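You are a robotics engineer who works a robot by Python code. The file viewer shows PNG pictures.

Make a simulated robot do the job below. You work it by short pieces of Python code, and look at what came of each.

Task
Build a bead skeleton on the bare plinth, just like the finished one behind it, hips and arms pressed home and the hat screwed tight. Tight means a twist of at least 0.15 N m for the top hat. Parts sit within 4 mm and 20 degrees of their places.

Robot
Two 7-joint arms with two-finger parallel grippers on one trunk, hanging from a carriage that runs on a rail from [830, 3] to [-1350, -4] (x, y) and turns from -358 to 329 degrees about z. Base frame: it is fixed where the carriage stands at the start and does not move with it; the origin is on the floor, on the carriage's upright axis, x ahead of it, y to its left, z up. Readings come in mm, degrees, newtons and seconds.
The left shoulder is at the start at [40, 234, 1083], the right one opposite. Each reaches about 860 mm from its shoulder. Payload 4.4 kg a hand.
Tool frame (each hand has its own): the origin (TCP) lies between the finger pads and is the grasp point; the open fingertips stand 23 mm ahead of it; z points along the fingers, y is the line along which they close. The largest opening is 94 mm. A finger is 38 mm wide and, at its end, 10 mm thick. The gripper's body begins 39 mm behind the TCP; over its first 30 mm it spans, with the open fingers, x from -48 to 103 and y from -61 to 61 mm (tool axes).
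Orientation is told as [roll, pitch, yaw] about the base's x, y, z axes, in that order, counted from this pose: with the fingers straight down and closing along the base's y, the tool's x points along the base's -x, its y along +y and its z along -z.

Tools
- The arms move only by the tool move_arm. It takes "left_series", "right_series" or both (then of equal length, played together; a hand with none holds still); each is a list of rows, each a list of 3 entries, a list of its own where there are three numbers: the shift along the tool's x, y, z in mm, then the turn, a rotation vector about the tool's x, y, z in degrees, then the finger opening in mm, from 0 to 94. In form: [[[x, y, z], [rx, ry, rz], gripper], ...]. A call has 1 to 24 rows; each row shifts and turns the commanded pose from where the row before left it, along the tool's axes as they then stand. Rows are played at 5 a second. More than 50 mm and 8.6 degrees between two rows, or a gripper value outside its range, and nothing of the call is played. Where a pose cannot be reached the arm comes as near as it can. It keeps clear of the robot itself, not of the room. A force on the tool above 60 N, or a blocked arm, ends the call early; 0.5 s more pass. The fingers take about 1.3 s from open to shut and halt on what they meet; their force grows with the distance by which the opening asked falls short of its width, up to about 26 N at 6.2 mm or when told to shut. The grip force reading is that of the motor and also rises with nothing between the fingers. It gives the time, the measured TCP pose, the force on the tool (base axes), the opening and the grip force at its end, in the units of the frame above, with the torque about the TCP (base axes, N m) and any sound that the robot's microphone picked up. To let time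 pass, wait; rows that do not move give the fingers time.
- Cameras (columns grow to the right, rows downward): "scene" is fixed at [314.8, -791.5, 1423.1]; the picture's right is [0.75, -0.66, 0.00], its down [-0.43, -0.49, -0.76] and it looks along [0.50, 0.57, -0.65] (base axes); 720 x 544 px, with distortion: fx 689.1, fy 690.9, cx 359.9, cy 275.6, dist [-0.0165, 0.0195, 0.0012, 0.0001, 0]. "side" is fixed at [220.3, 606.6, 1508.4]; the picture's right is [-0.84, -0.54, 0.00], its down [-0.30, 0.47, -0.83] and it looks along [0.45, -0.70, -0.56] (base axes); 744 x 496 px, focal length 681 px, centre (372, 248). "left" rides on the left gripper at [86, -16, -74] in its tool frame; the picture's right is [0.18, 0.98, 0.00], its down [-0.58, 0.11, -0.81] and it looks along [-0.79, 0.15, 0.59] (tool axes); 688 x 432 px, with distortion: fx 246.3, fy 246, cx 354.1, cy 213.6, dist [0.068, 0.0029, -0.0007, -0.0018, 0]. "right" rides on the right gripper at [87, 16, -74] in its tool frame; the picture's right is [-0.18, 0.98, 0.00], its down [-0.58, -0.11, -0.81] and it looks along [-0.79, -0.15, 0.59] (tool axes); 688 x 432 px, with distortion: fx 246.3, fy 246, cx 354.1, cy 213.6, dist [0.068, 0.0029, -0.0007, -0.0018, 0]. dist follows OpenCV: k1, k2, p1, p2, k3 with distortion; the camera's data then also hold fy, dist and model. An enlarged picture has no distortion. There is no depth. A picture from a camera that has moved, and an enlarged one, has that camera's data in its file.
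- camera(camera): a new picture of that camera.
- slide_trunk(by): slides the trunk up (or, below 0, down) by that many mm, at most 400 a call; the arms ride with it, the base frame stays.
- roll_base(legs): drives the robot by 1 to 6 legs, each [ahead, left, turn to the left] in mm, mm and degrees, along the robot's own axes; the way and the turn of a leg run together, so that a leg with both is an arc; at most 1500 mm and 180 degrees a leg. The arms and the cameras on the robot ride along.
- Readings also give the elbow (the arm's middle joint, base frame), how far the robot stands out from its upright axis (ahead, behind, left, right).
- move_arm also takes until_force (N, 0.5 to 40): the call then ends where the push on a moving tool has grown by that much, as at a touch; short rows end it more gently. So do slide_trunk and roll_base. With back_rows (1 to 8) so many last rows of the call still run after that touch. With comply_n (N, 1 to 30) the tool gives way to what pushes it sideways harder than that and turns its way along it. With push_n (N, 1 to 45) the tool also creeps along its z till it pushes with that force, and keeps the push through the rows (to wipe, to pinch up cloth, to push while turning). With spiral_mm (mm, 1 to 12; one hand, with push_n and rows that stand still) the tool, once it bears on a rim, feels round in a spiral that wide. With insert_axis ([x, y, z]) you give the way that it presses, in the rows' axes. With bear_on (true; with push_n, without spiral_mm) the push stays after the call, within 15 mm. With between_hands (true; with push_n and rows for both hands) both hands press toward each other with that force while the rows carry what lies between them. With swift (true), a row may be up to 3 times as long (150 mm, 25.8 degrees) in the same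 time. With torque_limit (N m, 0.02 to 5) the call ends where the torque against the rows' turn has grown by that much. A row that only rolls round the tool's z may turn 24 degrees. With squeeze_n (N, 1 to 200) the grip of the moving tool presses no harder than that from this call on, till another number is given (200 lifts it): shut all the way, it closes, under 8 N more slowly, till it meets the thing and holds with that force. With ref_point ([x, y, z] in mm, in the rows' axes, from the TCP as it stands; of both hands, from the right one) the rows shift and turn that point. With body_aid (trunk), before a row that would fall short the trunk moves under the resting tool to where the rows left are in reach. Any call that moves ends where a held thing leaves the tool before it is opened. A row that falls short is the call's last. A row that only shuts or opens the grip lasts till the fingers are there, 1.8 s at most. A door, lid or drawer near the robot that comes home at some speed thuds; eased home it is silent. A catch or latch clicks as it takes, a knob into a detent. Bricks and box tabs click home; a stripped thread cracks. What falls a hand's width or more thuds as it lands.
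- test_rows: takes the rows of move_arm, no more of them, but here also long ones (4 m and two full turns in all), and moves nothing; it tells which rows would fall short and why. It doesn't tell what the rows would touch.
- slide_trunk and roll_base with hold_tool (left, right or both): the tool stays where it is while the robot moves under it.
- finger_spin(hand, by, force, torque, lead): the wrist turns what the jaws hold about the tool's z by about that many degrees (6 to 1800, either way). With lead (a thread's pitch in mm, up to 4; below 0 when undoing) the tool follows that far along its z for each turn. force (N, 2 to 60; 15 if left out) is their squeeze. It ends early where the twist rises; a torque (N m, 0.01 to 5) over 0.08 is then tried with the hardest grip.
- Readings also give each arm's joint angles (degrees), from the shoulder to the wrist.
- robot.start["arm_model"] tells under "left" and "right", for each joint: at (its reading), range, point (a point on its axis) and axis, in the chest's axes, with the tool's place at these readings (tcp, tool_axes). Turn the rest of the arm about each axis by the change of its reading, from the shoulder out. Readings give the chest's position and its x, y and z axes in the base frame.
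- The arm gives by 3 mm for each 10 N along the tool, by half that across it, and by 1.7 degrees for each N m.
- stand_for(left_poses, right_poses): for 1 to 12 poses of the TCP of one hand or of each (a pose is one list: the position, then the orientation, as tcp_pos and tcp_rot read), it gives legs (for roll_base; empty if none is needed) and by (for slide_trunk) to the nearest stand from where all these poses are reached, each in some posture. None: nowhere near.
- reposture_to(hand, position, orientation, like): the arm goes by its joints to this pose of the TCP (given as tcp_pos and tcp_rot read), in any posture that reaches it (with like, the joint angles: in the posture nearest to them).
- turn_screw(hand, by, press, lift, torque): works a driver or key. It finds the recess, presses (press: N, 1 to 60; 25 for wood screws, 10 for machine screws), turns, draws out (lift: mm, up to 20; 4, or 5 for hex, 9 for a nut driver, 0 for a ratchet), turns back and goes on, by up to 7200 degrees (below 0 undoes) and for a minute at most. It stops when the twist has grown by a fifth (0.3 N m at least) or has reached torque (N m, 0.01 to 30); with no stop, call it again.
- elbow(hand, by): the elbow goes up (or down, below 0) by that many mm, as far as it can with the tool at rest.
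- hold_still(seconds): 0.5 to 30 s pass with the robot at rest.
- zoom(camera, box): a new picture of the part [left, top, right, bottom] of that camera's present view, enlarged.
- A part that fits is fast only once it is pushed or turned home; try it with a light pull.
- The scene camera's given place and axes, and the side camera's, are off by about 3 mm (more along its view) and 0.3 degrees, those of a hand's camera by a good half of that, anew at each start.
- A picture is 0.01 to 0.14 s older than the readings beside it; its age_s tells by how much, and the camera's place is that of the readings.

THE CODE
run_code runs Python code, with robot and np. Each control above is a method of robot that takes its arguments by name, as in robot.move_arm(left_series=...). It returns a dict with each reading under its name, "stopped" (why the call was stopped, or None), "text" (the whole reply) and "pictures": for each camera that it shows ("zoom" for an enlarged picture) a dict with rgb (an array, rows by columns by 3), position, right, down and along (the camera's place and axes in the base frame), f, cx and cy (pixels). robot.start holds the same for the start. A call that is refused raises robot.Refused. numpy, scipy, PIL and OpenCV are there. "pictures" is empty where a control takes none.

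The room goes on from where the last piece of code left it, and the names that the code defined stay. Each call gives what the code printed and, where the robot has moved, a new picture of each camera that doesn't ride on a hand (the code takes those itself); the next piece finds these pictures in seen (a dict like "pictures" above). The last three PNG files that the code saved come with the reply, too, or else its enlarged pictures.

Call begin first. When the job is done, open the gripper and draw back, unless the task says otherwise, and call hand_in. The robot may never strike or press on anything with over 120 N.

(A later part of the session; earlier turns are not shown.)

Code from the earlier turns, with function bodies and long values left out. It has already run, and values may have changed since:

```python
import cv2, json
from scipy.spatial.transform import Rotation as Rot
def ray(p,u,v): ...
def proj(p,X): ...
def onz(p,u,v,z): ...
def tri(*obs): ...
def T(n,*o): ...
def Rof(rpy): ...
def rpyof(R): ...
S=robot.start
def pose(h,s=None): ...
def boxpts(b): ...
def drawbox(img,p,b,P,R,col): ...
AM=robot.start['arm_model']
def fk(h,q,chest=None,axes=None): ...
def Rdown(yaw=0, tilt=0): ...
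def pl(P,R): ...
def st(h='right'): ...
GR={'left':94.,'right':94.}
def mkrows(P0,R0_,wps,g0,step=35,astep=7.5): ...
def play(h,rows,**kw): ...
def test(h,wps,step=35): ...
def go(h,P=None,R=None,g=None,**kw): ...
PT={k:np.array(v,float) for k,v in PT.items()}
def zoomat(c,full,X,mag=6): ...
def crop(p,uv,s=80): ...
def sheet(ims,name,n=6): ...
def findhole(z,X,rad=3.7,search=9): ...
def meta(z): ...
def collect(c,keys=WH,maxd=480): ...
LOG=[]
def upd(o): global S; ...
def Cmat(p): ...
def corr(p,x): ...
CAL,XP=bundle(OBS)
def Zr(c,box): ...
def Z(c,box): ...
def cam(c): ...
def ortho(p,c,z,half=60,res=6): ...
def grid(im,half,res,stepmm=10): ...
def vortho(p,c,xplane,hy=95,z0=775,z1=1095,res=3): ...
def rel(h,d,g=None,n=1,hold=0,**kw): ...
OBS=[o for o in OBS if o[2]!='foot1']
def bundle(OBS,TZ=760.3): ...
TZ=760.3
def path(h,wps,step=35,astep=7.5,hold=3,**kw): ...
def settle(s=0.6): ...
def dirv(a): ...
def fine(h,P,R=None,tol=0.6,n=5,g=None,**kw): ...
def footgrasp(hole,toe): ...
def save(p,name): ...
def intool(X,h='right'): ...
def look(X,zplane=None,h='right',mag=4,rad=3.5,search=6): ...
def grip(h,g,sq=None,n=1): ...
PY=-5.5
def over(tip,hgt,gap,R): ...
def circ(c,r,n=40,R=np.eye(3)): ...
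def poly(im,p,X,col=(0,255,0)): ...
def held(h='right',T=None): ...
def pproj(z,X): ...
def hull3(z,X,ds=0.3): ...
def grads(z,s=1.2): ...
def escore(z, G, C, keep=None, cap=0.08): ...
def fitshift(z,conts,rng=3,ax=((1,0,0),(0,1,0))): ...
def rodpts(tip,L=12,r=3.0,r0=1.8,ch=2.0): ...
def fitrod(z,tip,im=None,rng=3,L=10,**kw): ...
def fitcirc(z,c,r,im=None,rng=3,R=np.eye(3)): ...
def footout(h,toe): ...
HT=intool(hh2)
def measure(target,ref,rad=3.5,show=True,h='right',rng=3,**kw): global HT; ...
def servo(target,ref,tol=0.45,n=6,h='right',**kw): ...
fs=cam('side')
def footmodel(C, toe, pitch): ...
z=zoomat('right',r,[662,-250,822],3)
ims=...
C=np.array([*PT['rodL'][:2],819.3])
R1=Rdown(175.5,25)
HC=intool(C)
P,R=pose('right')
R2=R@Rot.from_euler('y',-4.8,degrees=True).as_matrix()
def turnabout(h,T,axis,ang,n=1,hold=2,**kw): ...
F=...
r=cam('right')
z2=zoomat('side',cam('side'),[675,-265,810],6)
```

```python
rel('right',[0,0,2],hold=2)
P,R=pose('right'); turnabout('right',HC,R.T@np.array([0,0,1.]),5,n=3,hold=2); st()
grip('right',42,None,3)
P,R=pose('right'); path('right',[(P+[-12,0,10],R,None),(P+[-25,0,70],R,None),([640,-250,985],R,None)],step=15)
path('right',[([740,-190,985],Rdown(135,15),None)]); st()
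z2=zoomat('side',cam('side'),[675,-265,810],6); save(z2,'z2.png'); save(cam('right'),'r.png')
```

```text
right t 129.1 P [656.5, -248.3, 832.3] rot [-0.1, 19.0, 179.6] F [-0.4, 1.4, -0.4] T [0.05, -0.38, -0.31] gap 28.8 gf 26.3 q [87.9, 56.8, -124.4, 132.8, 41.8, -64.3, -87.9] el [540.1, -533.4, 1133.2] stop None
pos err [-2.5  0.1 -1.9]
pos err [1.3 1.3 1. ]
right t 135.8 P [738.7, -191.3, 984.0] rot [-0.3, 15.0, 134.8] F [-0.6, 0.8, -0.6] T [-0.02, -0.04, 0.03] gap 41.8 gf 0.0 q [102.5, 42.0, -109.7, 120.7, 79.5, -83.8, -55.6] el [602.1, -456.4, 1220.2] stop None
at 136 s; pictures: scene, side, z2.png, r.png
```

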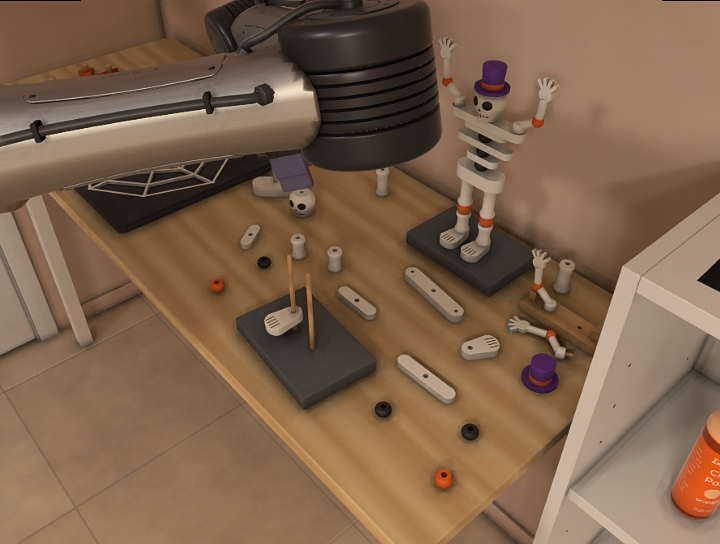

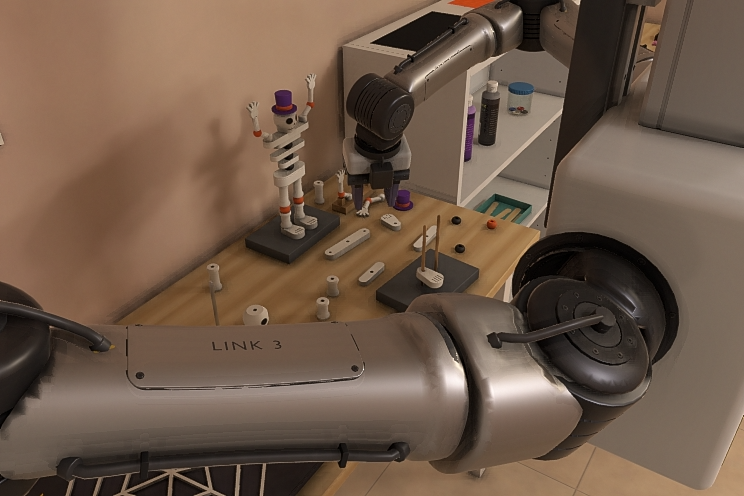

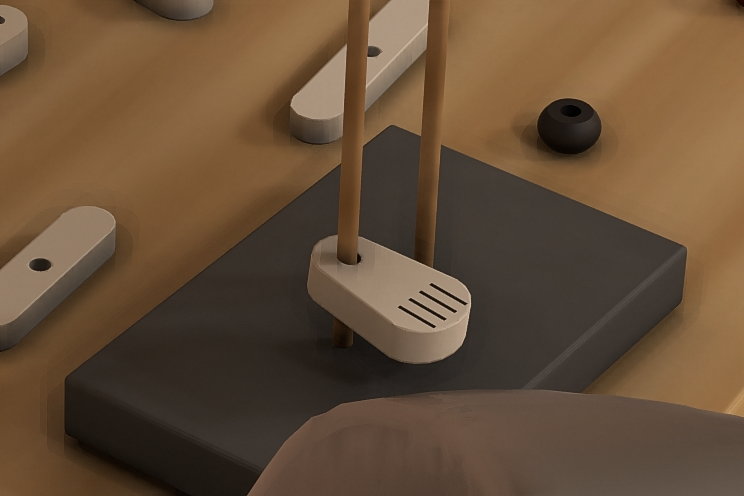

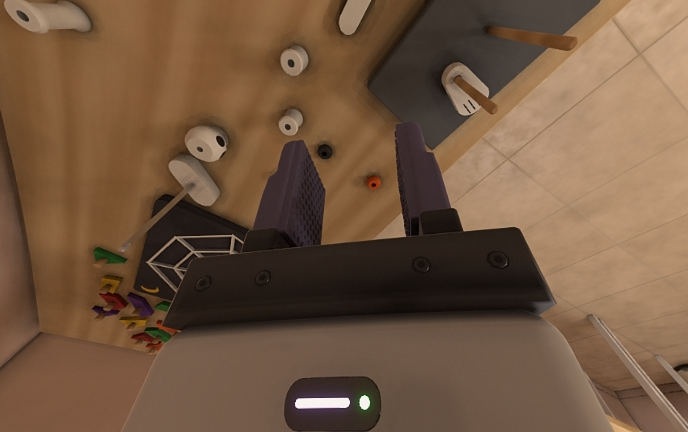

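```python
print(test('left',[([600,480,1000],Rdown(0),None),([470,470,850],Rdown(0),None)]))
path('left',[([600,480,1000],Rdown(0),None),([470,470,850],Rdown(0),None)]); st('left')
upd(robot.slide_trunk(by=110)); settle(); st(); st('left'); print(S['chest position'])
# ---- clearance model
def chest(): return np.array(S['chest position'],float),np.array(S['chest axes'],float).T
def fkw(h,q):
    c,A=chest(); t,Rt,pts=fk(h,q,[0,0,0]); return A@t+c,A@Rt,pts@A.T+c
def ik(h,q,P,R,it=8):
    q=np.array(q,float); lo,hi=np.array(AM[h]['range']).T
    for _ in range(it):
        t,Rt,_p=fkw(h,q); e=np.r_[P-t,200*Rot.from_matrix(R@Rt.T).as_rotvec()]
        if np.linalg.norm(e)<0.3: break
        J=np.zeros((6,7))
        for j in range(7):
            dq=q.copy(); dq[j]+=0.1; t2,R2,_p=fkw(h,dq); J[:,j]=np.r_[t2-t,200*Rot.from_matrix(R2@Rt.T).as_rotvec()]/0.1
        w=np.clip(np.minimum(q-lo,hi-q)/15,0.15,1); Jw=J*w
        q=np.clip(q+w*(Jw.T@np.linalg.solve(Jw@Jw.T+1e-3*np.eye(6),e)),lo,hi)
    return q,np.linalg.norm(e)
def surf(b,ds=6):
    ax=[np.linspace(a,c,max(2,int(np.ceil((c-a)/ds))+1)) for a,c in b]; X=np.stack(np.meshgrid(*ax,indexing='ij'),-1).reshape(-1,3)
    m=np.zeros(len(X),bool)
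    for i in range(3): m|=(X[:,i]==ax[i][0])|(X[:,i]==ax[i][-1])
    return X[m]
def handpts(g,h='right'):
    s=1 if h=='right' else -1; g=g/2; d={}
    d['finger']=np.vstack([surf(([-19,19],sorted([k*g,k*(g+10)]),[2,23]),3) for k in(1,-1)]+[surf(([-20,20],sorted([k*g,k*(g+14)]),[-39,2]),4) for k in(1,-1)])
    d['body']=np.vstack([surf(([-25,25],[-48,48],[-57,-39]),4),surf(([-28,28],[-44,44],[-90,-57])),surf(([-48,-28],[-22,22],[-92,-50]))]+[circ([0,0,zz],40) for zz in(-92,-100,-110,-120)])
    d['cam']=np.vstack([surf(([80,114],sorted([s*2,s*32]),[-97,-60])),np.linspace([36,s*8,-92],[80,s*14,-81],12)])
    return d
def dbox(X,c,hs,yaw=0):
    Y=(X-np.array(c))@Rot.from_euler('z',yaw,degrees=True).as_matrix(); q=np.abs(Y)-np.array(hs)
    return np.linalg.norm(np.maximum(q,0),axis=1)+np.minimum(q.max(1),0)
def dcyl(X,c,r,z0,z1):
    q=np.stack([np.hypot(X[:,0]-c[0],X[:,1]-c[1])-r,np.abs(X[:,2]-(z0+z1)/2)-(z1-z0)/2],1)
    return np.linalg.norm(np.maximum(q,0),axis=1)+np.minimum(q.max(1),0)
ENV={}
def ebox(n,c,hs,yaw=0): ENV[n]=lambda X,c=np.array(c,float): dbox(X,c,hs,yaw)
def ecyl(n,c,r,z0,z1): ENV[n]=lambda X,c=np.array(c,float): dcyl(X,c,r,z0,z1)
ebox('table',[830,110,TZ-20],[255,690,20]); ebox('wall',[1178,0,1000],[100,2000,1000]); ebox('shelf',[930,-895,527],[152,300,527])
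ebox('mplinth',[988,-279,TZ+11],[55,85,11]); ebox('mlegs',[982,-279,850],[33,39,70]); ebox('mbody',[988,-279,990],[27,62,76]); ebox('marms',[988,-279,1040],[9,98,42])
MID=(PT['rodL']+PT['rodR'])/2
ebox('plinth',[MID[0],MID[1],TZ+11],[55,85,11],PY); ecyl('rodL',PT['rodL'],3,780,907.5); ecyl('rodR',PT['rodR'],3,780,907.5)
for k,r_,h_ in [('shin1',10,34),('shin2',10,34),('thigh1',10.5,48),('thigh2',10.5,48),('skull',21,40),('or1',9,16),('or2',9,16),('bk1',9,12),('bk2',9,12),('bk3',9,12)]: ecyl(k,PT[k],r_,TZ,TZ+h_)
ecyl('hat',PT['hat'],23,TZ,TZ+32); ecyl('spine',PT['hips'],3,TZ,908)
for k,hs,yw,hh_ in [('ribS',26,33,10),('ribM',36,90,10),('ribL',46,91.7,10),('shC',59,82.3,12)]: ebox(k,[*PT[k][:2],TZ+hh_/2],[hs,9,hh_/2],yw)
ebox('hips',[*PT['hips'][:2],TZ+10],[38,15,10],-43); ebox('foot2',[*(PT['foot2']+14.5*dirv(-27))[:2],TZ+6],[25.5,15,6],-27)
ebox('web',[790,260,TZ+8],[160,160,10]); ebox('rack',[966,-467,TZ+8],[18,70,8]); ebox('arm1',[966,-425,815],[8,28,47]); ebox('arm2',[924,-465,768],[19,53,9])
def armpts(pts,R):
    # (points, radius) for upper arm, elbow drum, forearm, wrist drum
    sh,el,wr=pts[1],pts[3],pts[5]; n=np.cross(el-sh,wr-el); n/=np.linalg.norm(n); a=np.cross(wr-pts[4],R[:,2]); a/=np.linalg.norm(a)+1e-9
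    return {'upper':(np.linspace(sh,el,20),58),'elbow':(np.linspace(el-n*28,el+n*28,5),66),'fore':(np.linspace(pts[4],wr,16),43),'fore0':(np.linspace(el,pts[4],6),52),'wrist':(np.linspace(wr-a*15,wr+a*15,4),50)}
def clear(h,wps,skip=(),top=5,q=None,start=None):
    P,R=start or pose(h); q=np.array(S[h+'_joint angles']) if q is None else q; g=GR[h]; res={}; worst=0
    t,Rt,_=fkw(h,S[h+'_joint angles']); off=t-pose(h)[0]
    for P1,R1,g1 in wps:
        R1=R if R1 is None else R1; g=g if g1 is None else g1; P1=np.array(P1,float); hp=handpts(g,h)
        rv=Rot.from_matrix(R.T@R1).as_rotvec(); n=max(1,int(max(np.linalg.norm(P1-P)/15,np.degrees(np.linalg.norm(rv))/7)))
        for s in np.linspace(0,1,n+1)[1:]:
            Pp=P+(P1-P)*s; Rr=R@Rot.from_rotvec(rv*s).as_matrix(); q,e=ik(h,q,Pp+off,Rr); worst=max(worst,e)
            parts={k:(X@Rr.T+Pp,0) for k,X in hp.items()}; parts.update(armpts(fkw(h,q)[2]-off,Rr))
            for pn,(X,rad) in parts.items():
                for en,f in ENV.items():
                    if en in skip and pn=='finger': continue
                    d=f(X).min()-rad; res[pn,en]=min(res.get((pn,en),1e9),d)
        P,R=P1,R1
    print('ikerr %.1f'%worst,'q',np.round(q),'el',np.round(fkw(h,q)[2][3]),[(k[0]+'/'+k[1],round(float(v))) for k,v in sorted(res.items(),key=lambda x:x[1])[:top]])
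    return res
fsn=cam('scene'); ims=[]
for k,hh_ in(('shin2',34),('thigh1',48),('or1',16),('bk1',12)):
    z=zoomat('scene',fsn,PT[k]-[0,0,hh_/2],6); ims.append(cv2.resize(crop(z,proj(z,PT[k]-[0,0,hh_/2])[0],100),None,fx=2,fy=2)); print(k,z['f']/np.dot(PT[k]-z['position'],z['along'])*2)
sheet(ims,'s.png',4)
```

```text
every row is in reach
left t 139.5 P [469.8, 470.0, 850.8] rot [0.0, -0.1, 0.2] F [-0.2, 1.2, 0.1] T [-0.02, -0.01, -0.02] gap 94.1 gf 0.1 q [96.5, 112.7, -128.2, 136.0, 64.0, -70.2, 28.7] el [187.9, 593.0, 1136.4] stop None
right t 142.0 P [737.3, -190.9, 1094.1] rot [-0.3, 15.0, 134.9] F [-0.8, 0.3, 0.3] T [0.0, 0.02, 0.01] gap 41.8 gf 0.1 q [102.5, 42.0, -109.8, 120.7, 79.5, -83.8, -55.6] el [604.1, -458.8, 1331.1] stop None
left t 142.0 P [468.6, 468.2, 961.1] rot [0.0, -0.1, 0.2] F [-0.1, 0.4, 0.1] T [0.01, 0.0, 0.01] gap 94.1 gf 0.1 q [95.2, 112.4, -126.9, 136.2, 64.3, -69.9, 29.0] el [190.3, 588.6, 1245.6] stop None
[272.0, -0.3, 1275.5]
shin2 8.173293112830889
thigh1 7.156778007790185
or1 8.367082176947404
bk1 8.020796867055898
at 142 s; pictures: scene, side, s.png
```

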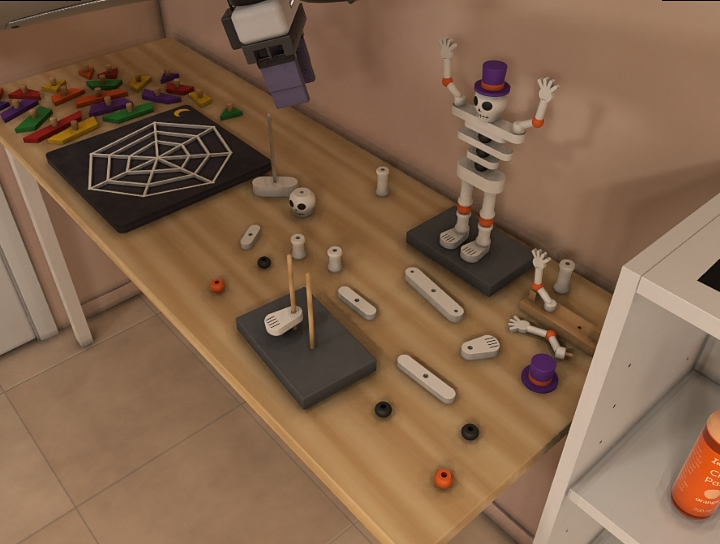

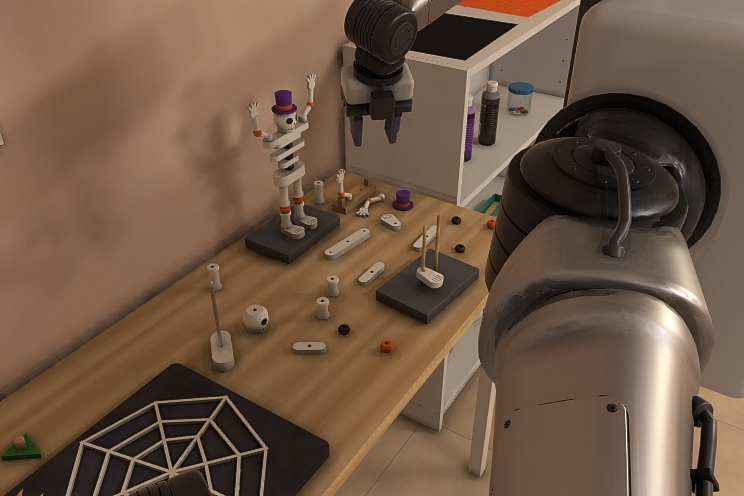

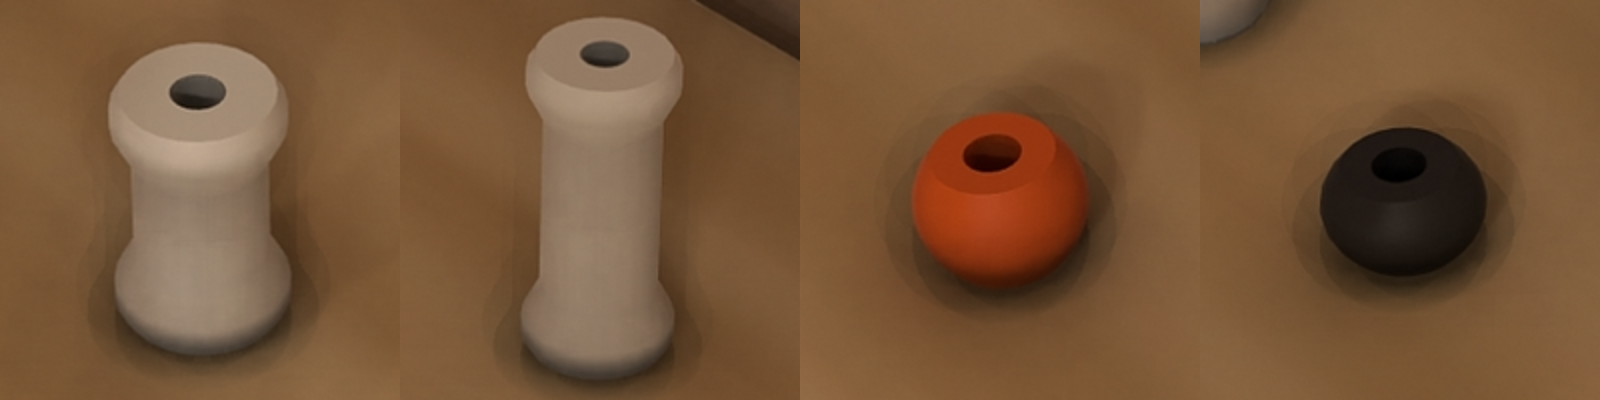

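```python
for k,r_,h_ in [('shin1',11,34),('shin2',11,34),('thigh1',11,48),('thigh2',11,48),('or1',10.5,16),('or2',10.5,16),('bk1',10.3,12),('bk2',10.3,12),('bk3',10.3,12)]: ecyl(k,PT[k],r_,TZ,TZ+h_)
def axgrasp(X,yaw,tilt,up=1.0,back=0.,z0=None):
    R=Rdown(yaw,tilt); c=np.array([X[0],X[1],(TZ if z0 is None else z0)+up])+back*dirv(yaw)
    return c-R@np.array([-19,0,23]),R
for k in('shin2','shin1'):
  for yaw in (60,90,120,150,180):
    Pg,Rg=axgrasp(PT[k],yaw,45); print(k,yaw,end=' ')
    clear('right',[([Pg[0],Pg[1],1000],Rg,40),(Pg,Rg,40)],skip=(k,'table'),top=4)
```

```text
shin2 60 ikerr 0.3 q [  64.   -2. -122.   31.   86.  -94.  -19.] el [ 642. -196. 1098.] [('finger/shin1', 6), ('body/shin1', 7), ('body/shin2', 31), ('body/table', 32)]
shin2 90 ikerr 0.3 q [  69.    5. -125.   56.   69.  -88.  -24.] el [ 656. -239. 1122.] [('body/shin1', 1), ('finger/shin1', 10), ('finger/ribM', 27), ('body/shin2', 31)]
shin2 120 ikerr 0.3 q [  71.   11. -129.   73.   49.  -81.  -32.] el [ 659. -277. 1136.] [('body/shin1', -2), ('finger/shin1', 14), ('finger/ribM', 19), ('body/bk1', 30)]
shin2 150 ikerr 0.0 q [  72.   18. -130.   85.   26.  -72.  -44.] el [ 652. -327. 1142.] [('finger/shin1', 4), ('body/shin1', 7), ('finger/ribM', 21), ('body/plinth', 22)]
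shin2 180 ikerr 0.0 q [  69.   28. -126.   91.    5.  -55.  -62.] el [ 626. -389. 1136.] [('body/plinth', 11), ('fore/rodL', 11), ('finger/ribM', 15), ('finger/shin1', 15)]
shin1 60 ikerr 0.0 q [  64.   -7. -122.   32.   88.  -96.  -14.] el [ 636. -164. 1097.] [('body/skull', 7), ('wrist/spine', 10), ('finger/shin2', 13), ('finger/bk1', 14)]
shin1 90 ikerr 0.3 q [  68.   -1. -125.   54.   71.  -91.  -20.] el [ 651. -198. 1117.] [('finger/bk1', 10), ('body/skull', 20), ('finger/shin2', 22), ('body/ribS', 23)]
shin1 120 ikerr 0.3 q [  70.    3. -129.   72.   53.  -85.  -28.] el [ 660. -232. 1131.] [('finger/bk1', 13), ('body/ribS', 23), ('finger/shin2', 27), ('body/bk1', 29)]
shin1 150 ikerr 0.0 q [  72.   10. -131.   85.   31.  -77.  -40.] el [ 660. -278. 1138.] [('finger/shin2', 14), ('body/bk1', 21), ('body/ribS', 23), ('finger/bk1', 23)]
shin1 180 ikerr 0.0 q [  70.   20. -129.   92.    9.  -62.  -58.] el [ 644. -341. 1133.] [('finger/shin2', 19), ('body/bk1', 22), ('finger/bk1', 23), ('body/shin1', 31)]
at 142 s; pictures: none, as the robot has not moved
```

```python
def pickax(k,yaw,tilt,op=40,sq=15,up=1.0,back=0.,h='right',top=None,hov=1000,finder=None):
    global HT,RG
    X=PT[k].copy(); Pg,Rg=axgrasp(X,yaw,tilt,up,back); hgt=X[2]-TZ
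    path(h,[([Pg[0],Pg[1],hov],Rg,op),(Pg+[0,0,hgt+14],Rg,op)]); st(h)
    f=finder or (lambda X: fitcirc(zoomat(h,cam(h),X,4),X,3.5,None,3)[0])
    for dz in (6,0):
        Xn=f(X); print('seen',Xn-PT[k]); X=(X+Xn)/2 if dz==0 else Xn
        Pg,Rg=axgrasp(X,yaw,tilt,up,back)
        go(h,Pg+[0,0,dz],Rg,step=8 if dz else 2,**({} if dz else dict(until_force=4)))
    settle(); st(h)
    grip(h,0,sq,3); st(h)
    z=zoomat(h,cam(h),X,3); im=z['rgb'].copy(); Xn,s=fitcirc(z,X,3.5,im,4); save(im,'z.png')
    HT=intool(Xn,h); RG=pose(h)[1]; print('HT',HT,s); ENV.pop(k,None)
pickax('shin1',150,45)
P,R=pose('right'); go('right',P+[0,0,40],step=10)
z=zoomat('right',cam('right'),held(),3); im=z['rgb'].copy(); Xn,s=fitcirc(z,held(),3.5,im,4); print(intool(Xn),s); poly(im,z,circ(Xn,10),(255,255,0)); poly(im,z,circ(Xn-[0,0,34],3.5),(255,0,0)); save(im,'z2.png')
```

```text
pos err [ 0.43 -0.74 -2.59]
right t 144.7 P [786.5, -106.3, 841.6] rot [0.3, 44.8, 150.1] F [0.1, 0.2, 0.1] T [0.02, -0.01, 0.0] gap 40.0 gf 0.0 q [75.3, 14.3, -126.6, 93.6, 31.7, -82.0, -43.1] el [663.8, -302.1, 1165.8] stop None
seen [-0.85  0.85  0.  ]
pos err [-0.32  0.71  2.9 ]
seen [-1.2   0.35  0.  ]
right t 148.0 P [785.8, -107.3, 792.4] rot [-0.2, 45.5, 149.8] F [-0.3, 0.4, 0.8] T [-0.04, -0.01, 0.0] gap 40.0 gf 0.0 q [68.1, 13.3, -125.2, 85.8, 26.2, -79.6, -43.9] el [649.7, -291.6, 1116.8] stop None
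right t 150.2 P [785.8, -107.3, 792.4] rot [-0.2, 45.5, 149.8] F [0.2, 0.2, 0.5] T [0.01, 0.0, -0.04] gap 19.8 gf 14.9 q [68.1, 13.3, -125.2, 85.8, 26.2, -79.6, -43.9] el [649.7, -291.6, 1116.8] stop None
HT [ 3.56 -0.19  0.9 ] 0.41085749059798143
pos err [0.9 0.3 2.1]
[ 4.06 -0.95  1.41] 0.27925873376618504
at 152 s; pictures: scene, side, z.png, z2.png
```

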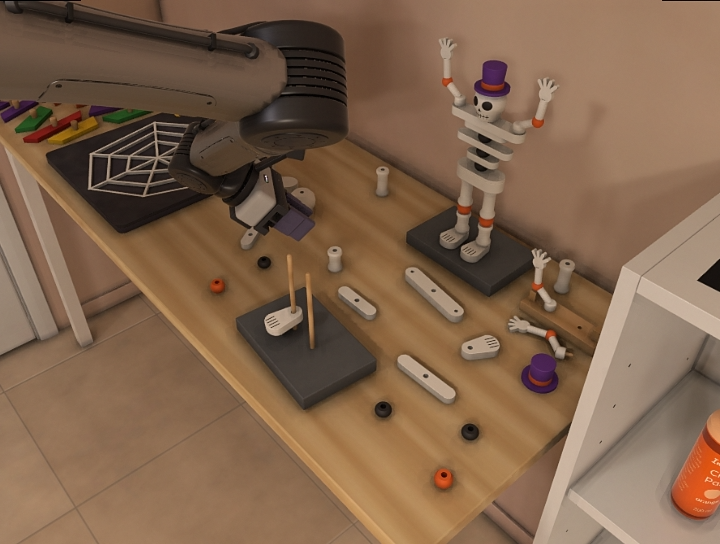

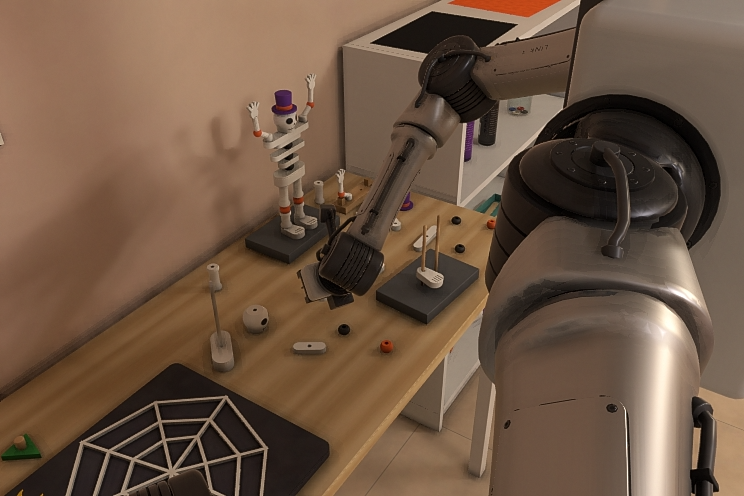

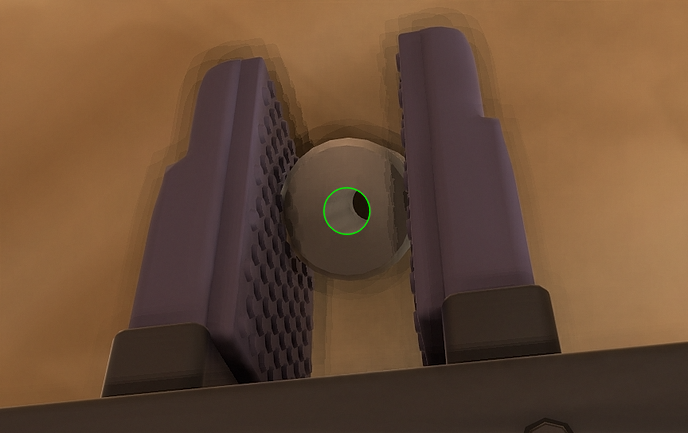

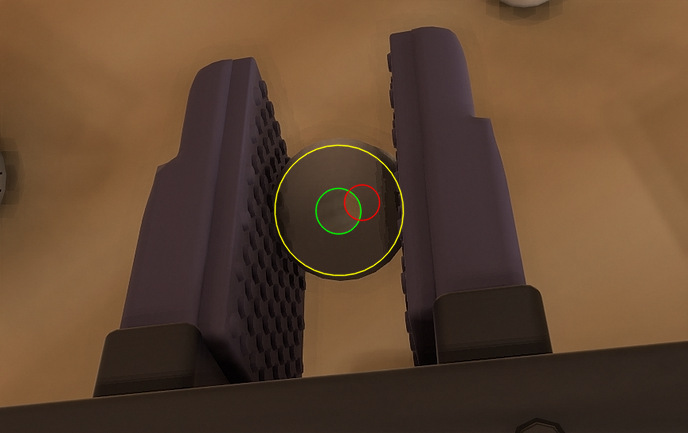

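```python
def bright(im,gam=0.6):
    a=im.astype(np.float32); lo,hi=np.percentile(a,0.5),np.percentile(a,99.5); return (np.clip((a-lo)/(hi-lo),0,1)**gam*255).astype(np.uint8)
def views(X,ov=None,s=110,sc=2,cams=('right','scene','side'),name='s.png',gam=0.7,mag=6):
    ims=[];zs={}
    for c in cams:
        z=zoomat(c,cam(c),X,mag if c in('scene','side') else 3)
        if z is None: continue
        zs[c]=z; uv=pproj(z,np.array(X,float)); u0,v0=int(round(uv[0]))-s,int(round(uv[1]))-s
        im=cv2.resize(bright(crop(z,uv,s),gam),None,fx=sc,fy=sc,interpolation=cv2.INTER_CUBIC)
        q=dict(z); q['f']=z['f']*sc; q['cx']=(z['cx']-u0+.5)*sc-.5; q['cy']=(z['cy']-v0+.5)*sc-.5; q['rgb']=im.copy(); zs[c]=q
        for X_,col in (ov or []): poly(im,q,X_,col)
        ims.append(im)
    sheet(ims,name,3); return zs
c=held(); V=views(c-[0,0,12])
```

```text
at 152 s; pictures: s.png
```

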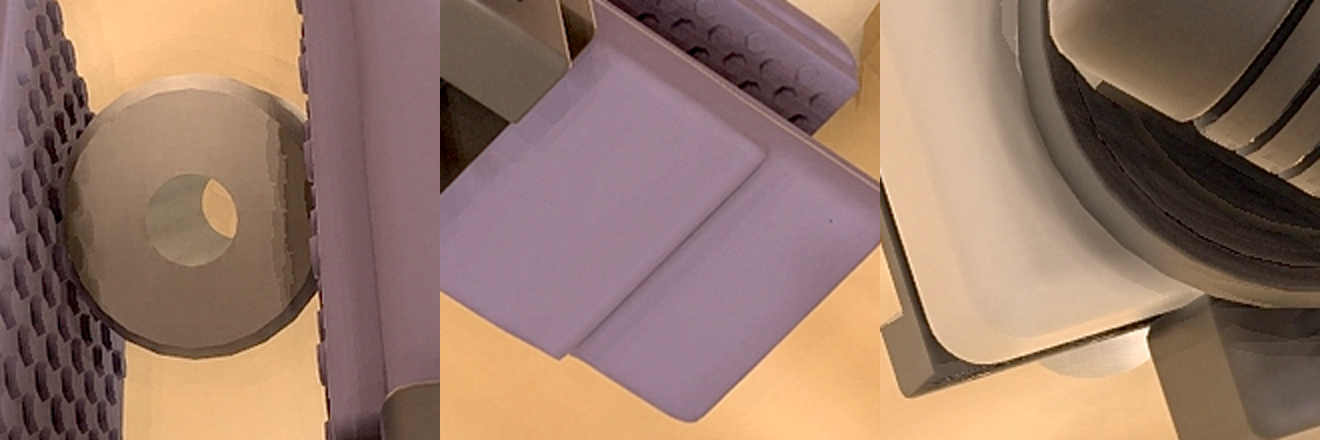

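```python
def fitbore(z,top,L,im=None,rad=3.5,rng=2):
    t,s1=fitcirc(z,top,rad,im,rng)
    C=circ(t-[0,0,L],rad,121)[:-1]; pu=pproj(z,circ(t,rad-0.5)).astype(np.float32)
    keep=np.array([cv2.pointPolygonTest(pu,(float(a),float(b)),False)>0 for a,b in pproj(z,C)])
    if keep.sum()<15: return t,t-[0,0,L],(s1,0)
    d,s2=fitshift(z,[(C,keep,1)],1.6)
    if im is not None: poly(im,z,circ(t-[0,0,L]+d,rad),(255,0,0))
    return t,t-[0,0,L]+d,(s1,s2)
HT=intool(Xn)
im=V['right']['rgb'].copy(); z=zoomat('right',cam('right'),held(),5); im=bright(z['rgb']); t,b,s=fitbore(z,held(),34,im); print(t-held(),b-t,s); save(im,'b.png')
HT=intool(t)
Rp=Rdown(180+PY,45); P,R=pose('right')
w=[([P[0],P[1],985],R,None),(over(PT['rodL'],34,45,Rp),Rp,None),(over(PT['rodL'],34,7,Rp),Rp,None)]
clear('right',w+[(over(PT['rodL'],34,-113,Rp),Rp,None)],skip=('rodL',)); print(test('right',w))
path('right',w[:2]); go('right',*w[2],step=12); st()
e=measure(PT['rodL'],PT['rodR'])
```

```text
[-0.05  0.    0.  ] [  0.15   0.05 -34.  ] (np.float64(0.2964660729058078), np.float64(0.38687359635277585))
ikerr 0.3 q [  73.   43. -137.  118.   -6.  -72.  -51.] el [ 580. -474. 1169.] [('body/rodL', 11), ('body/rodR', 11), ('finger/plinth', 15), ('cam/rodL', 20), ('cam/rodR', 21)]
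every row is in reach
pos err [-1.95  0.54 -2.27]
pos err [0.05 1.24 1.83]
right t 156.1 P [672.7, -252.3, 944.8] rot [-0.1, 44.8, 174.6] F [0.0, 0.4, -0.1] T [0.0, -0.02, 0.02] gap 19.8 gf 15.1 q [78.6, 57.0, -123.5, 136.2, 5.9, -76.8, -70.1] el [535.7, -533.2, 1207.7] stop None
ref off [ 0.   -0.15] hole shift [0.8  0.75] scores 0.90 0.26 ERR [ -0.76   0.33 -39.16]
at 156 s; pictures: scene, side, b.png, z.png
```

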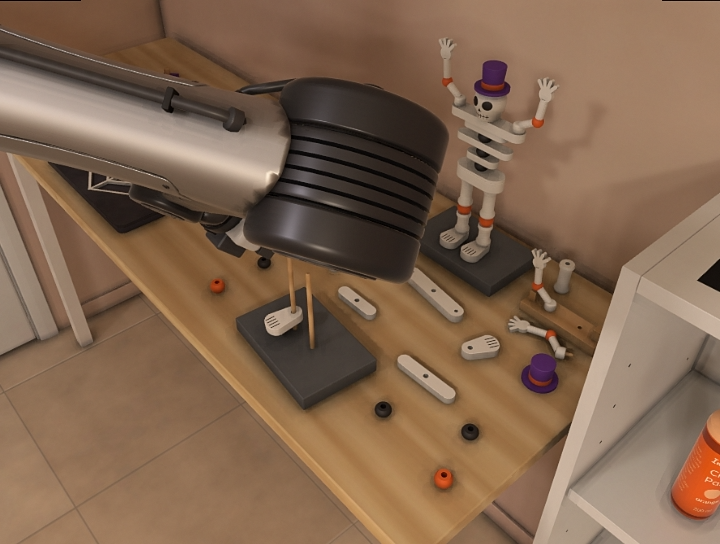

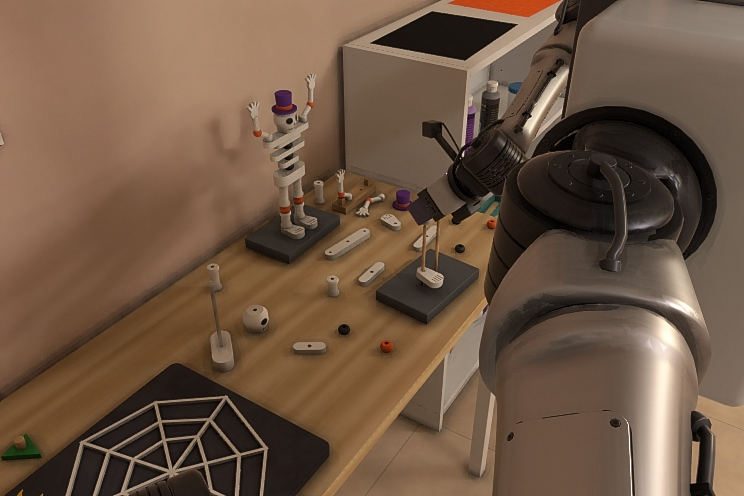

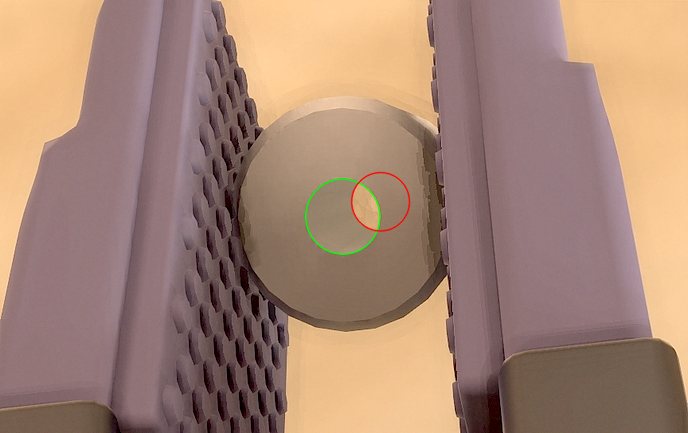

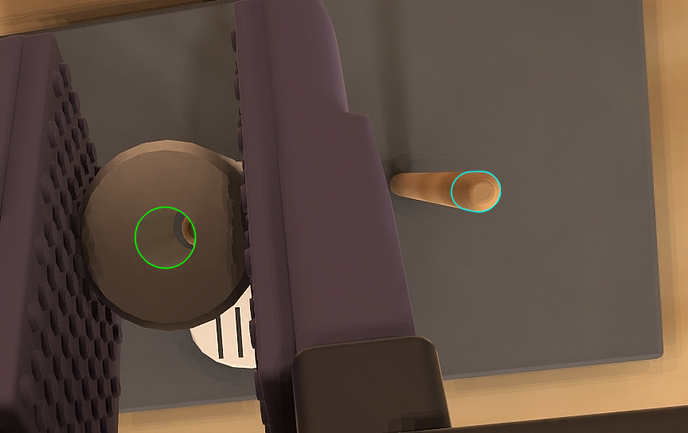

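```python
e=servo(PT['rodL'],PT['rodR'],tol=0.5)
def slide(h,dz,stp=2.5,fmax=6,lat=True,chunk=12):
    z0=held(h)[2]; done=0; n=0
    while done<dz-0.3 and n<30:
        n+=1; d=min(chunk,dz-done); zb=held(h)[2]
        o=rel(h,[0,0,-d],n=max(1,int(round(d/stp))),until_force=fmax)
        settle(0.5); F=np.array(S[h+'_wrist_force']); done=z0-held(h)[2]
        print(np.round(held(h),1),F,S[h+'_torque'],'STOP' if o['stopped'] else '')
        if o['stopped'] or F[2]>fmax: return False
        if lat and np.linalg.norm(F[:2])>1.2:
            v=np.clip(F[:2]*0.25,-0.8,0.8); rel(h,[v[0],v[1],0])
        if d<chunk: break
    return True
_upd=upd
def upd(o):
    global S
    S={k:v for k,v in o.items()}; LOG.append(o['text'])
    for l in o['text'].split('\n'):
        if not l.startswith(('time','left_','right_','left joints','right joints','trunk travel','robot x','stands out','chest','stopped in row')) and l.strip(): print('  >>',l)
    return o
def play(h,rows,**kw):
    for i in range(0,len(rows),24):
        o=upd(robot.move_arm(**{h+'_series':rows[i:i+24]},**kw)); GR[h]=rows[min(i+23,len(rows)-1)][2]
        if o['stopped']:
            print('STOPPED',o['stopped'][:32] if 'as much as was asked' in o['stopped'] else o['stopped']); break
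    return o
if np.linalg.norm(e[:2])<0.8:
    ok=slide('right',16,fmax=4,chunk=16)
    if ok: ok=slide('right',held()[2]-34-821,fmax=5,chunk=20)
save(cam('right'),'r.png'); z2=zoomat('side',cam('side'),[675,-265,810],6); save(z2,'z2.png')
```

```text
ref off [ 0.   -0.15] hole shift [ 0.  -0.1] scores 0.90 0.25 ERR [ -0.76   0.43 -39.16]
ref off [ 0.  -0.2] hole shift [0.   0.05] scores 0.90 0.26 ERR [ -0.86   0.43 -39.26]
ref off [ 0.1  -1.15] hole shift [ 0.1  -1.85] scores 0.89 0.25 ERR [ -0.16   0.13 -40.46]
STOPPED stopped in row 5 (right hand): t
[ 676.6 -251.4  940.3] [ 0.2 -1.7  0.1] [-0.01, -0.02, -0.02] STOP
at 160 s; pictures: scene, side, z.png, r.png, z2.png
```

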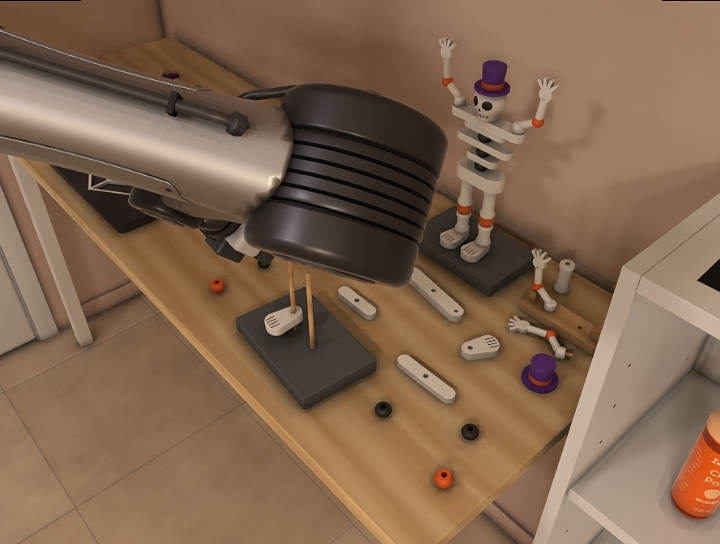

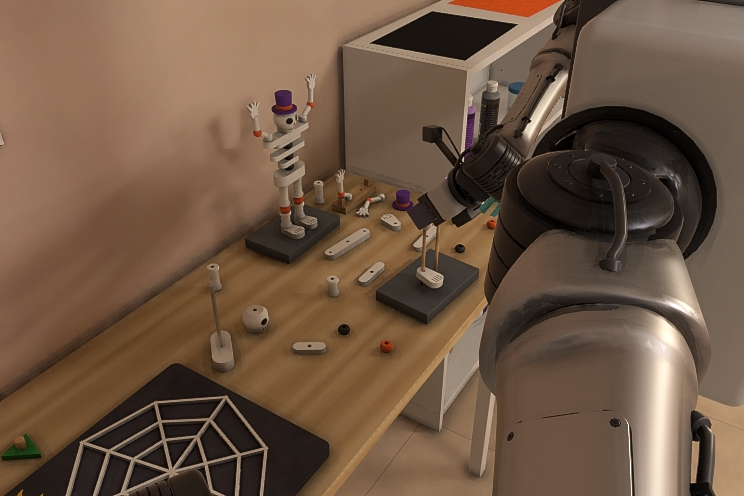

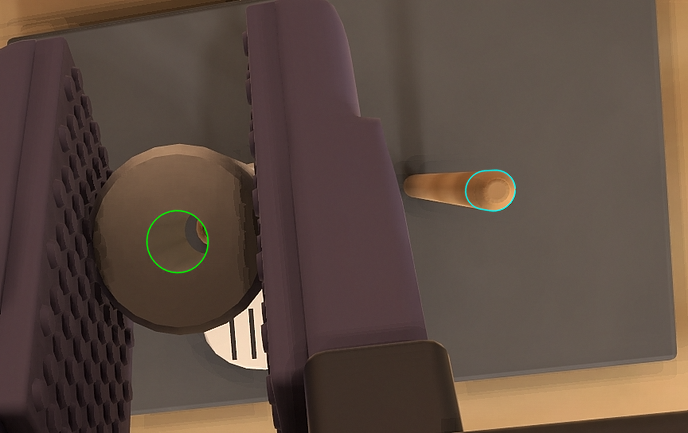

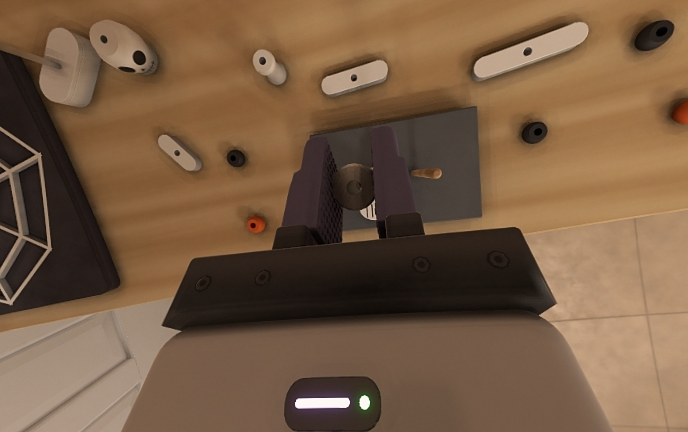

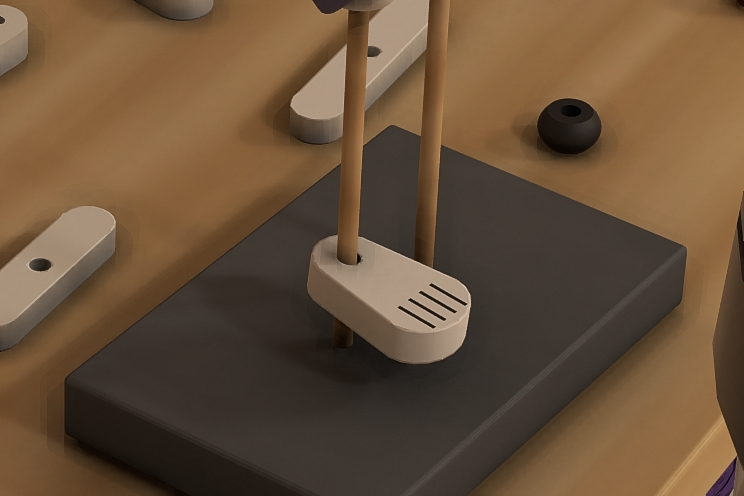

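```python
e=measure(PT['rodL'],PT['rodR'])
z=zoomat('right',cam('right'),held(),6); im=bright(z['rgb']); save(im,'b0.png'); t,b,s=fitbore(z,held(),34,im); print(t-held(),b-t,s)
V=views(PT['rodL'],[(circ(b,3.5),(255,0,0)),(circ(b,10),(255,255,0))],cams=('side',),s=100,sc=4)
```

```text
ref off [-1.4  -0.85] hole shift [-1.9  0.9] scores 0.90 0.31 ERR [  0.54  -0.87 -32.76]
[0. 0. 0.] [  0.65  -1.4  -34.  ] (np.float64(0.3075148913395213), np.float64(0.3209110901604526))
at 160 s; pictures: z.png, b0.png, s.png
```

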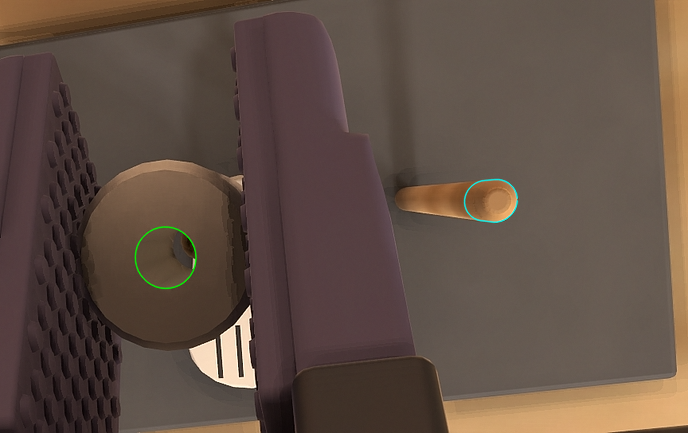

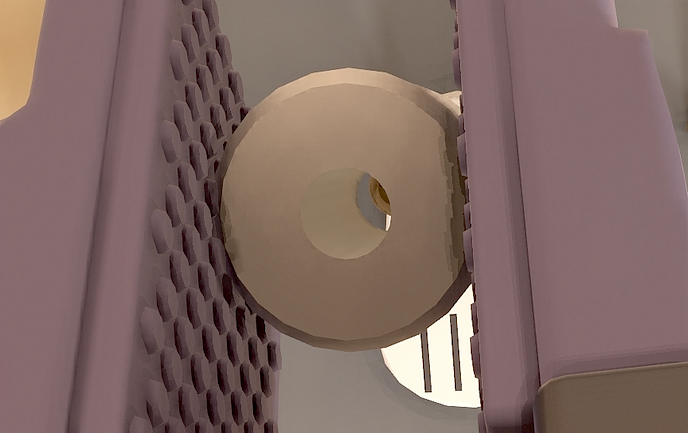

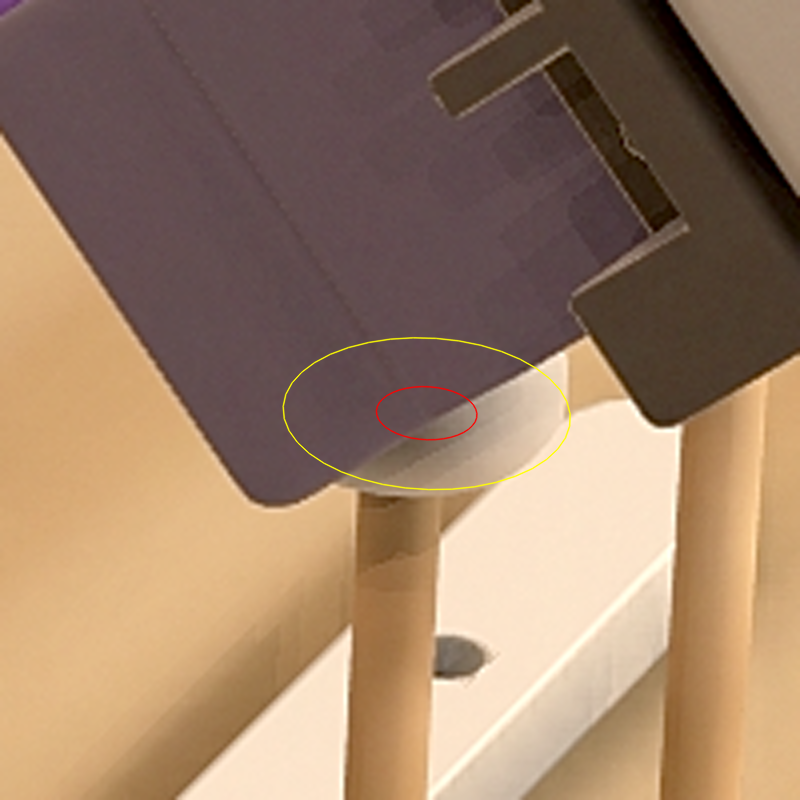

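```python
o=robot.camera(camera='right'); print(o.keys()); p=o['pictures']['right']
P,R=pose('right'); print(R.T@(p['position']-P),R.T@p['along'])
for ob in OBS[:1]: pass
p0=robot.start['pictures']; print(p0.keys())
print(o.get('right_tcp_pos'),S['right_tcp_pos'])
settle(); P,R=pose('right'); p=robot.camera(camera='right')['pictures']['right']; print(S['right_tcp_pos'],R.T@(p['position']-P),R.T@p['along'],R.T@p['right'])
```

```text
dict_keys(['stopped', 'text', 'taken', 'pictures'])
[ 86.07  15.5  -75.05] [-0.79 -0.15  0.59]
dict_keys(['scene', 'right', 'left', 'side'])
None [671.8, -250.8, 938.4]
[671.8, -250.8, 938.4] [ 86.    15.41 -75.12] [-0.79 -0.15  0.59] [-0.18  0.98  0.  ]
at 160 s; pictures: scene, side
```

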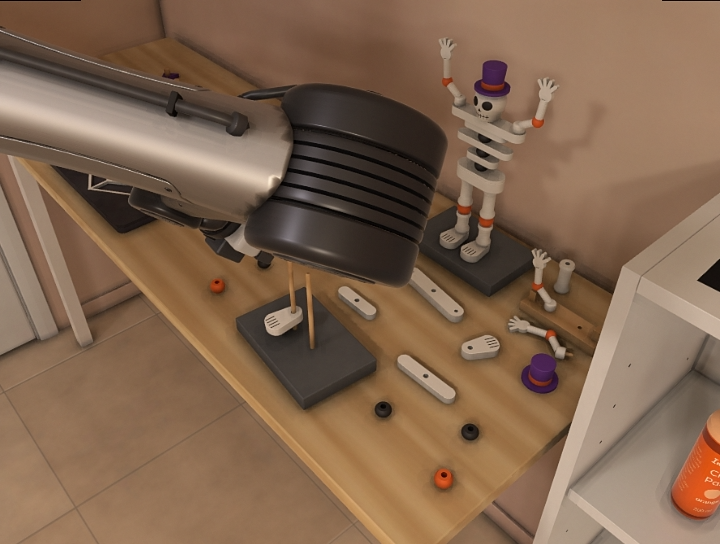

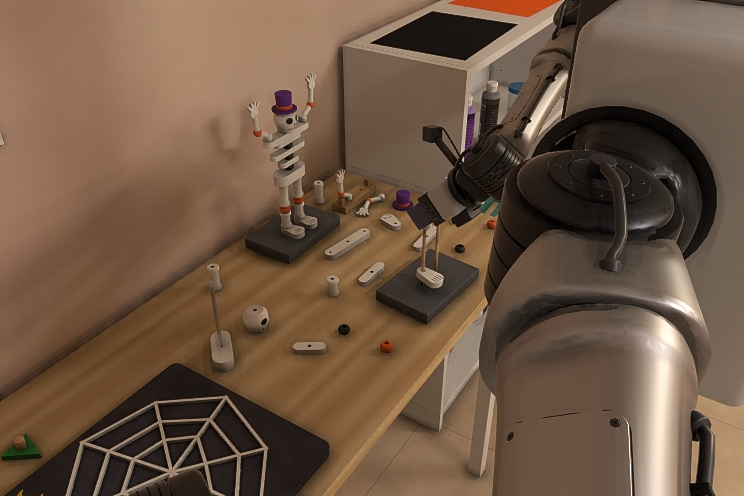

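```python
MOUNT={}
for h in('left','right'):
    pp=robot.start['pictures'][h]; P_,R_=pose(h,robot.start); Cs=[R_.T@Cmat(pp)]
    pp=robot.camera(camera=h)['pictures'][h]; P_,R_=pose(h); Cs.append(R_.T@Cmat(pp))
    print(h,Rot.from_matrix(Cs[0].T@Cs[1]).as_rotvec(degrees=True),R_.T@(pp['position']-P_))
    MOUNT[h]=(np.array([86.5,16 if h=='right' else -16,-74.]),Rot.from_matrix(Cs).mean().as_matrix())
def rigid(p,c):
    p=dict(p)
    if c in MOUNT:
        P,R=pose(c); p['position']=P+R@MOUNT[c][0]; p['right'],p['down'],p['along']=(R@MOUNT[c][1]).T
    q=corr(p,CAL[c]); q['cam']=c; return q
def Z(c,box): return rigid(Zr(c,box),c)
def cam(c): return rigid(robot.camera(camera=c)['pictures'][c],c)
e=measure(PT['rodL'],PT['rodR']); print(HT)
z=zoomat('right',cam('right'),held(),6); im=bright(z['rgb']); t,b,s=fitbore(z,held(),34,im); print(t-held(),b-t,s); save(im,'b.png')
```

```text
left [0.02 0.04 0.06] [ 86.42 -15.4  -75.15]
right [ 0.06  0.03 -0.16] [ 86.    15.41 -75.12]
ref off [-0.5 -1.3] hole shift [ 1.  -0.6] scores 0.88 0.31 ERR [  0.44  -0.72 -32.76]
[ 4.08 -0.08  1.43]
[-0.05  0.    0.  ] [  0.65  -1.45 -34.  ] (np.float64(0.3053705711015785), np.float64(0.29880566182042284))
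at 160 s; pictures: z.png, b.png
```

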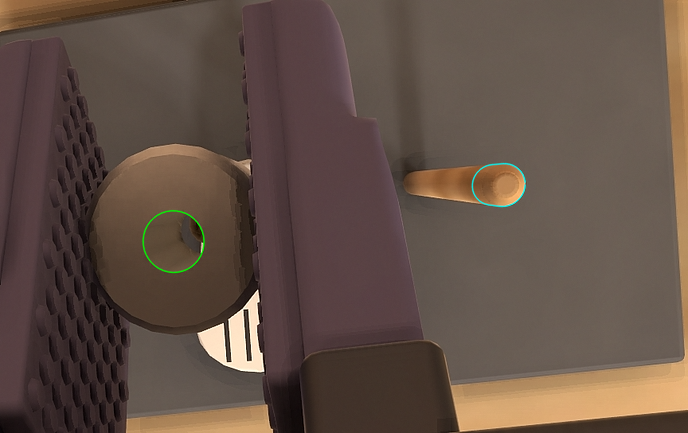

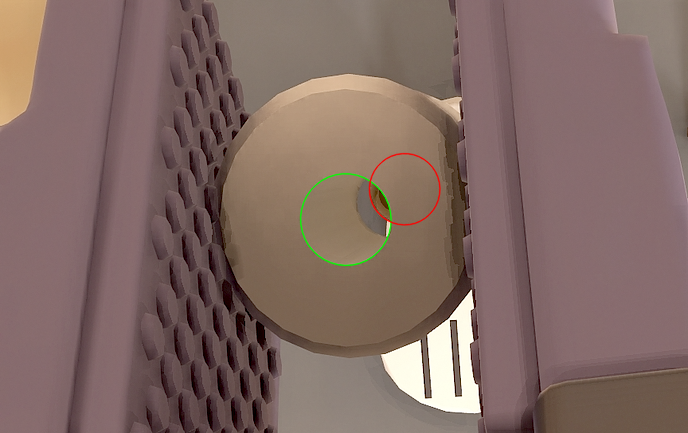

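```python
rel('right',[0.45,-0.8,0],hold=2); e=measure(PT['rodL'],PT['rodR'])
ok=slide('right',10,stp=1.5,fmax=6,chunk=10)
if ok: ok=slide('right',held()[2]-34-821,fmax=6,chunk=20)
save(cam('right'),'r.png'); z2=zoomat('side',cam('side'),[675,-265,810],6); save(z2,'z2.png')
```

```text
ref off [-0.4 -1.3] hole shift [-0.05  0.  ] scores 0.88 0.30 ERR [  0.49  -0.72 -32.86]
[ 676.4 -250.6  928.8] [ 0.  -0.2  0.7] [0.04, 0.02, -0.03] 
[ 674.5 -250.1  910.2] [ 0.8 -0.2  0.4] [-0.02, 0.01, 0.01] 
[ 676.9 -252.2  888.2] [0.2 0.1 0. ] [0.03, 0.03, 0.01] 
[ 677.3 -251.2  868.2] [ 0.5 -0.1  0.5] [-0.01, 0.0, 0.01] 
[ 676.  -251.3  855.1] [-0.4 -0.3  0.5] [0.0, 0.01, 0.01]
at 173 s; pictures: scene, side, z.png, r.png, z2.png
```

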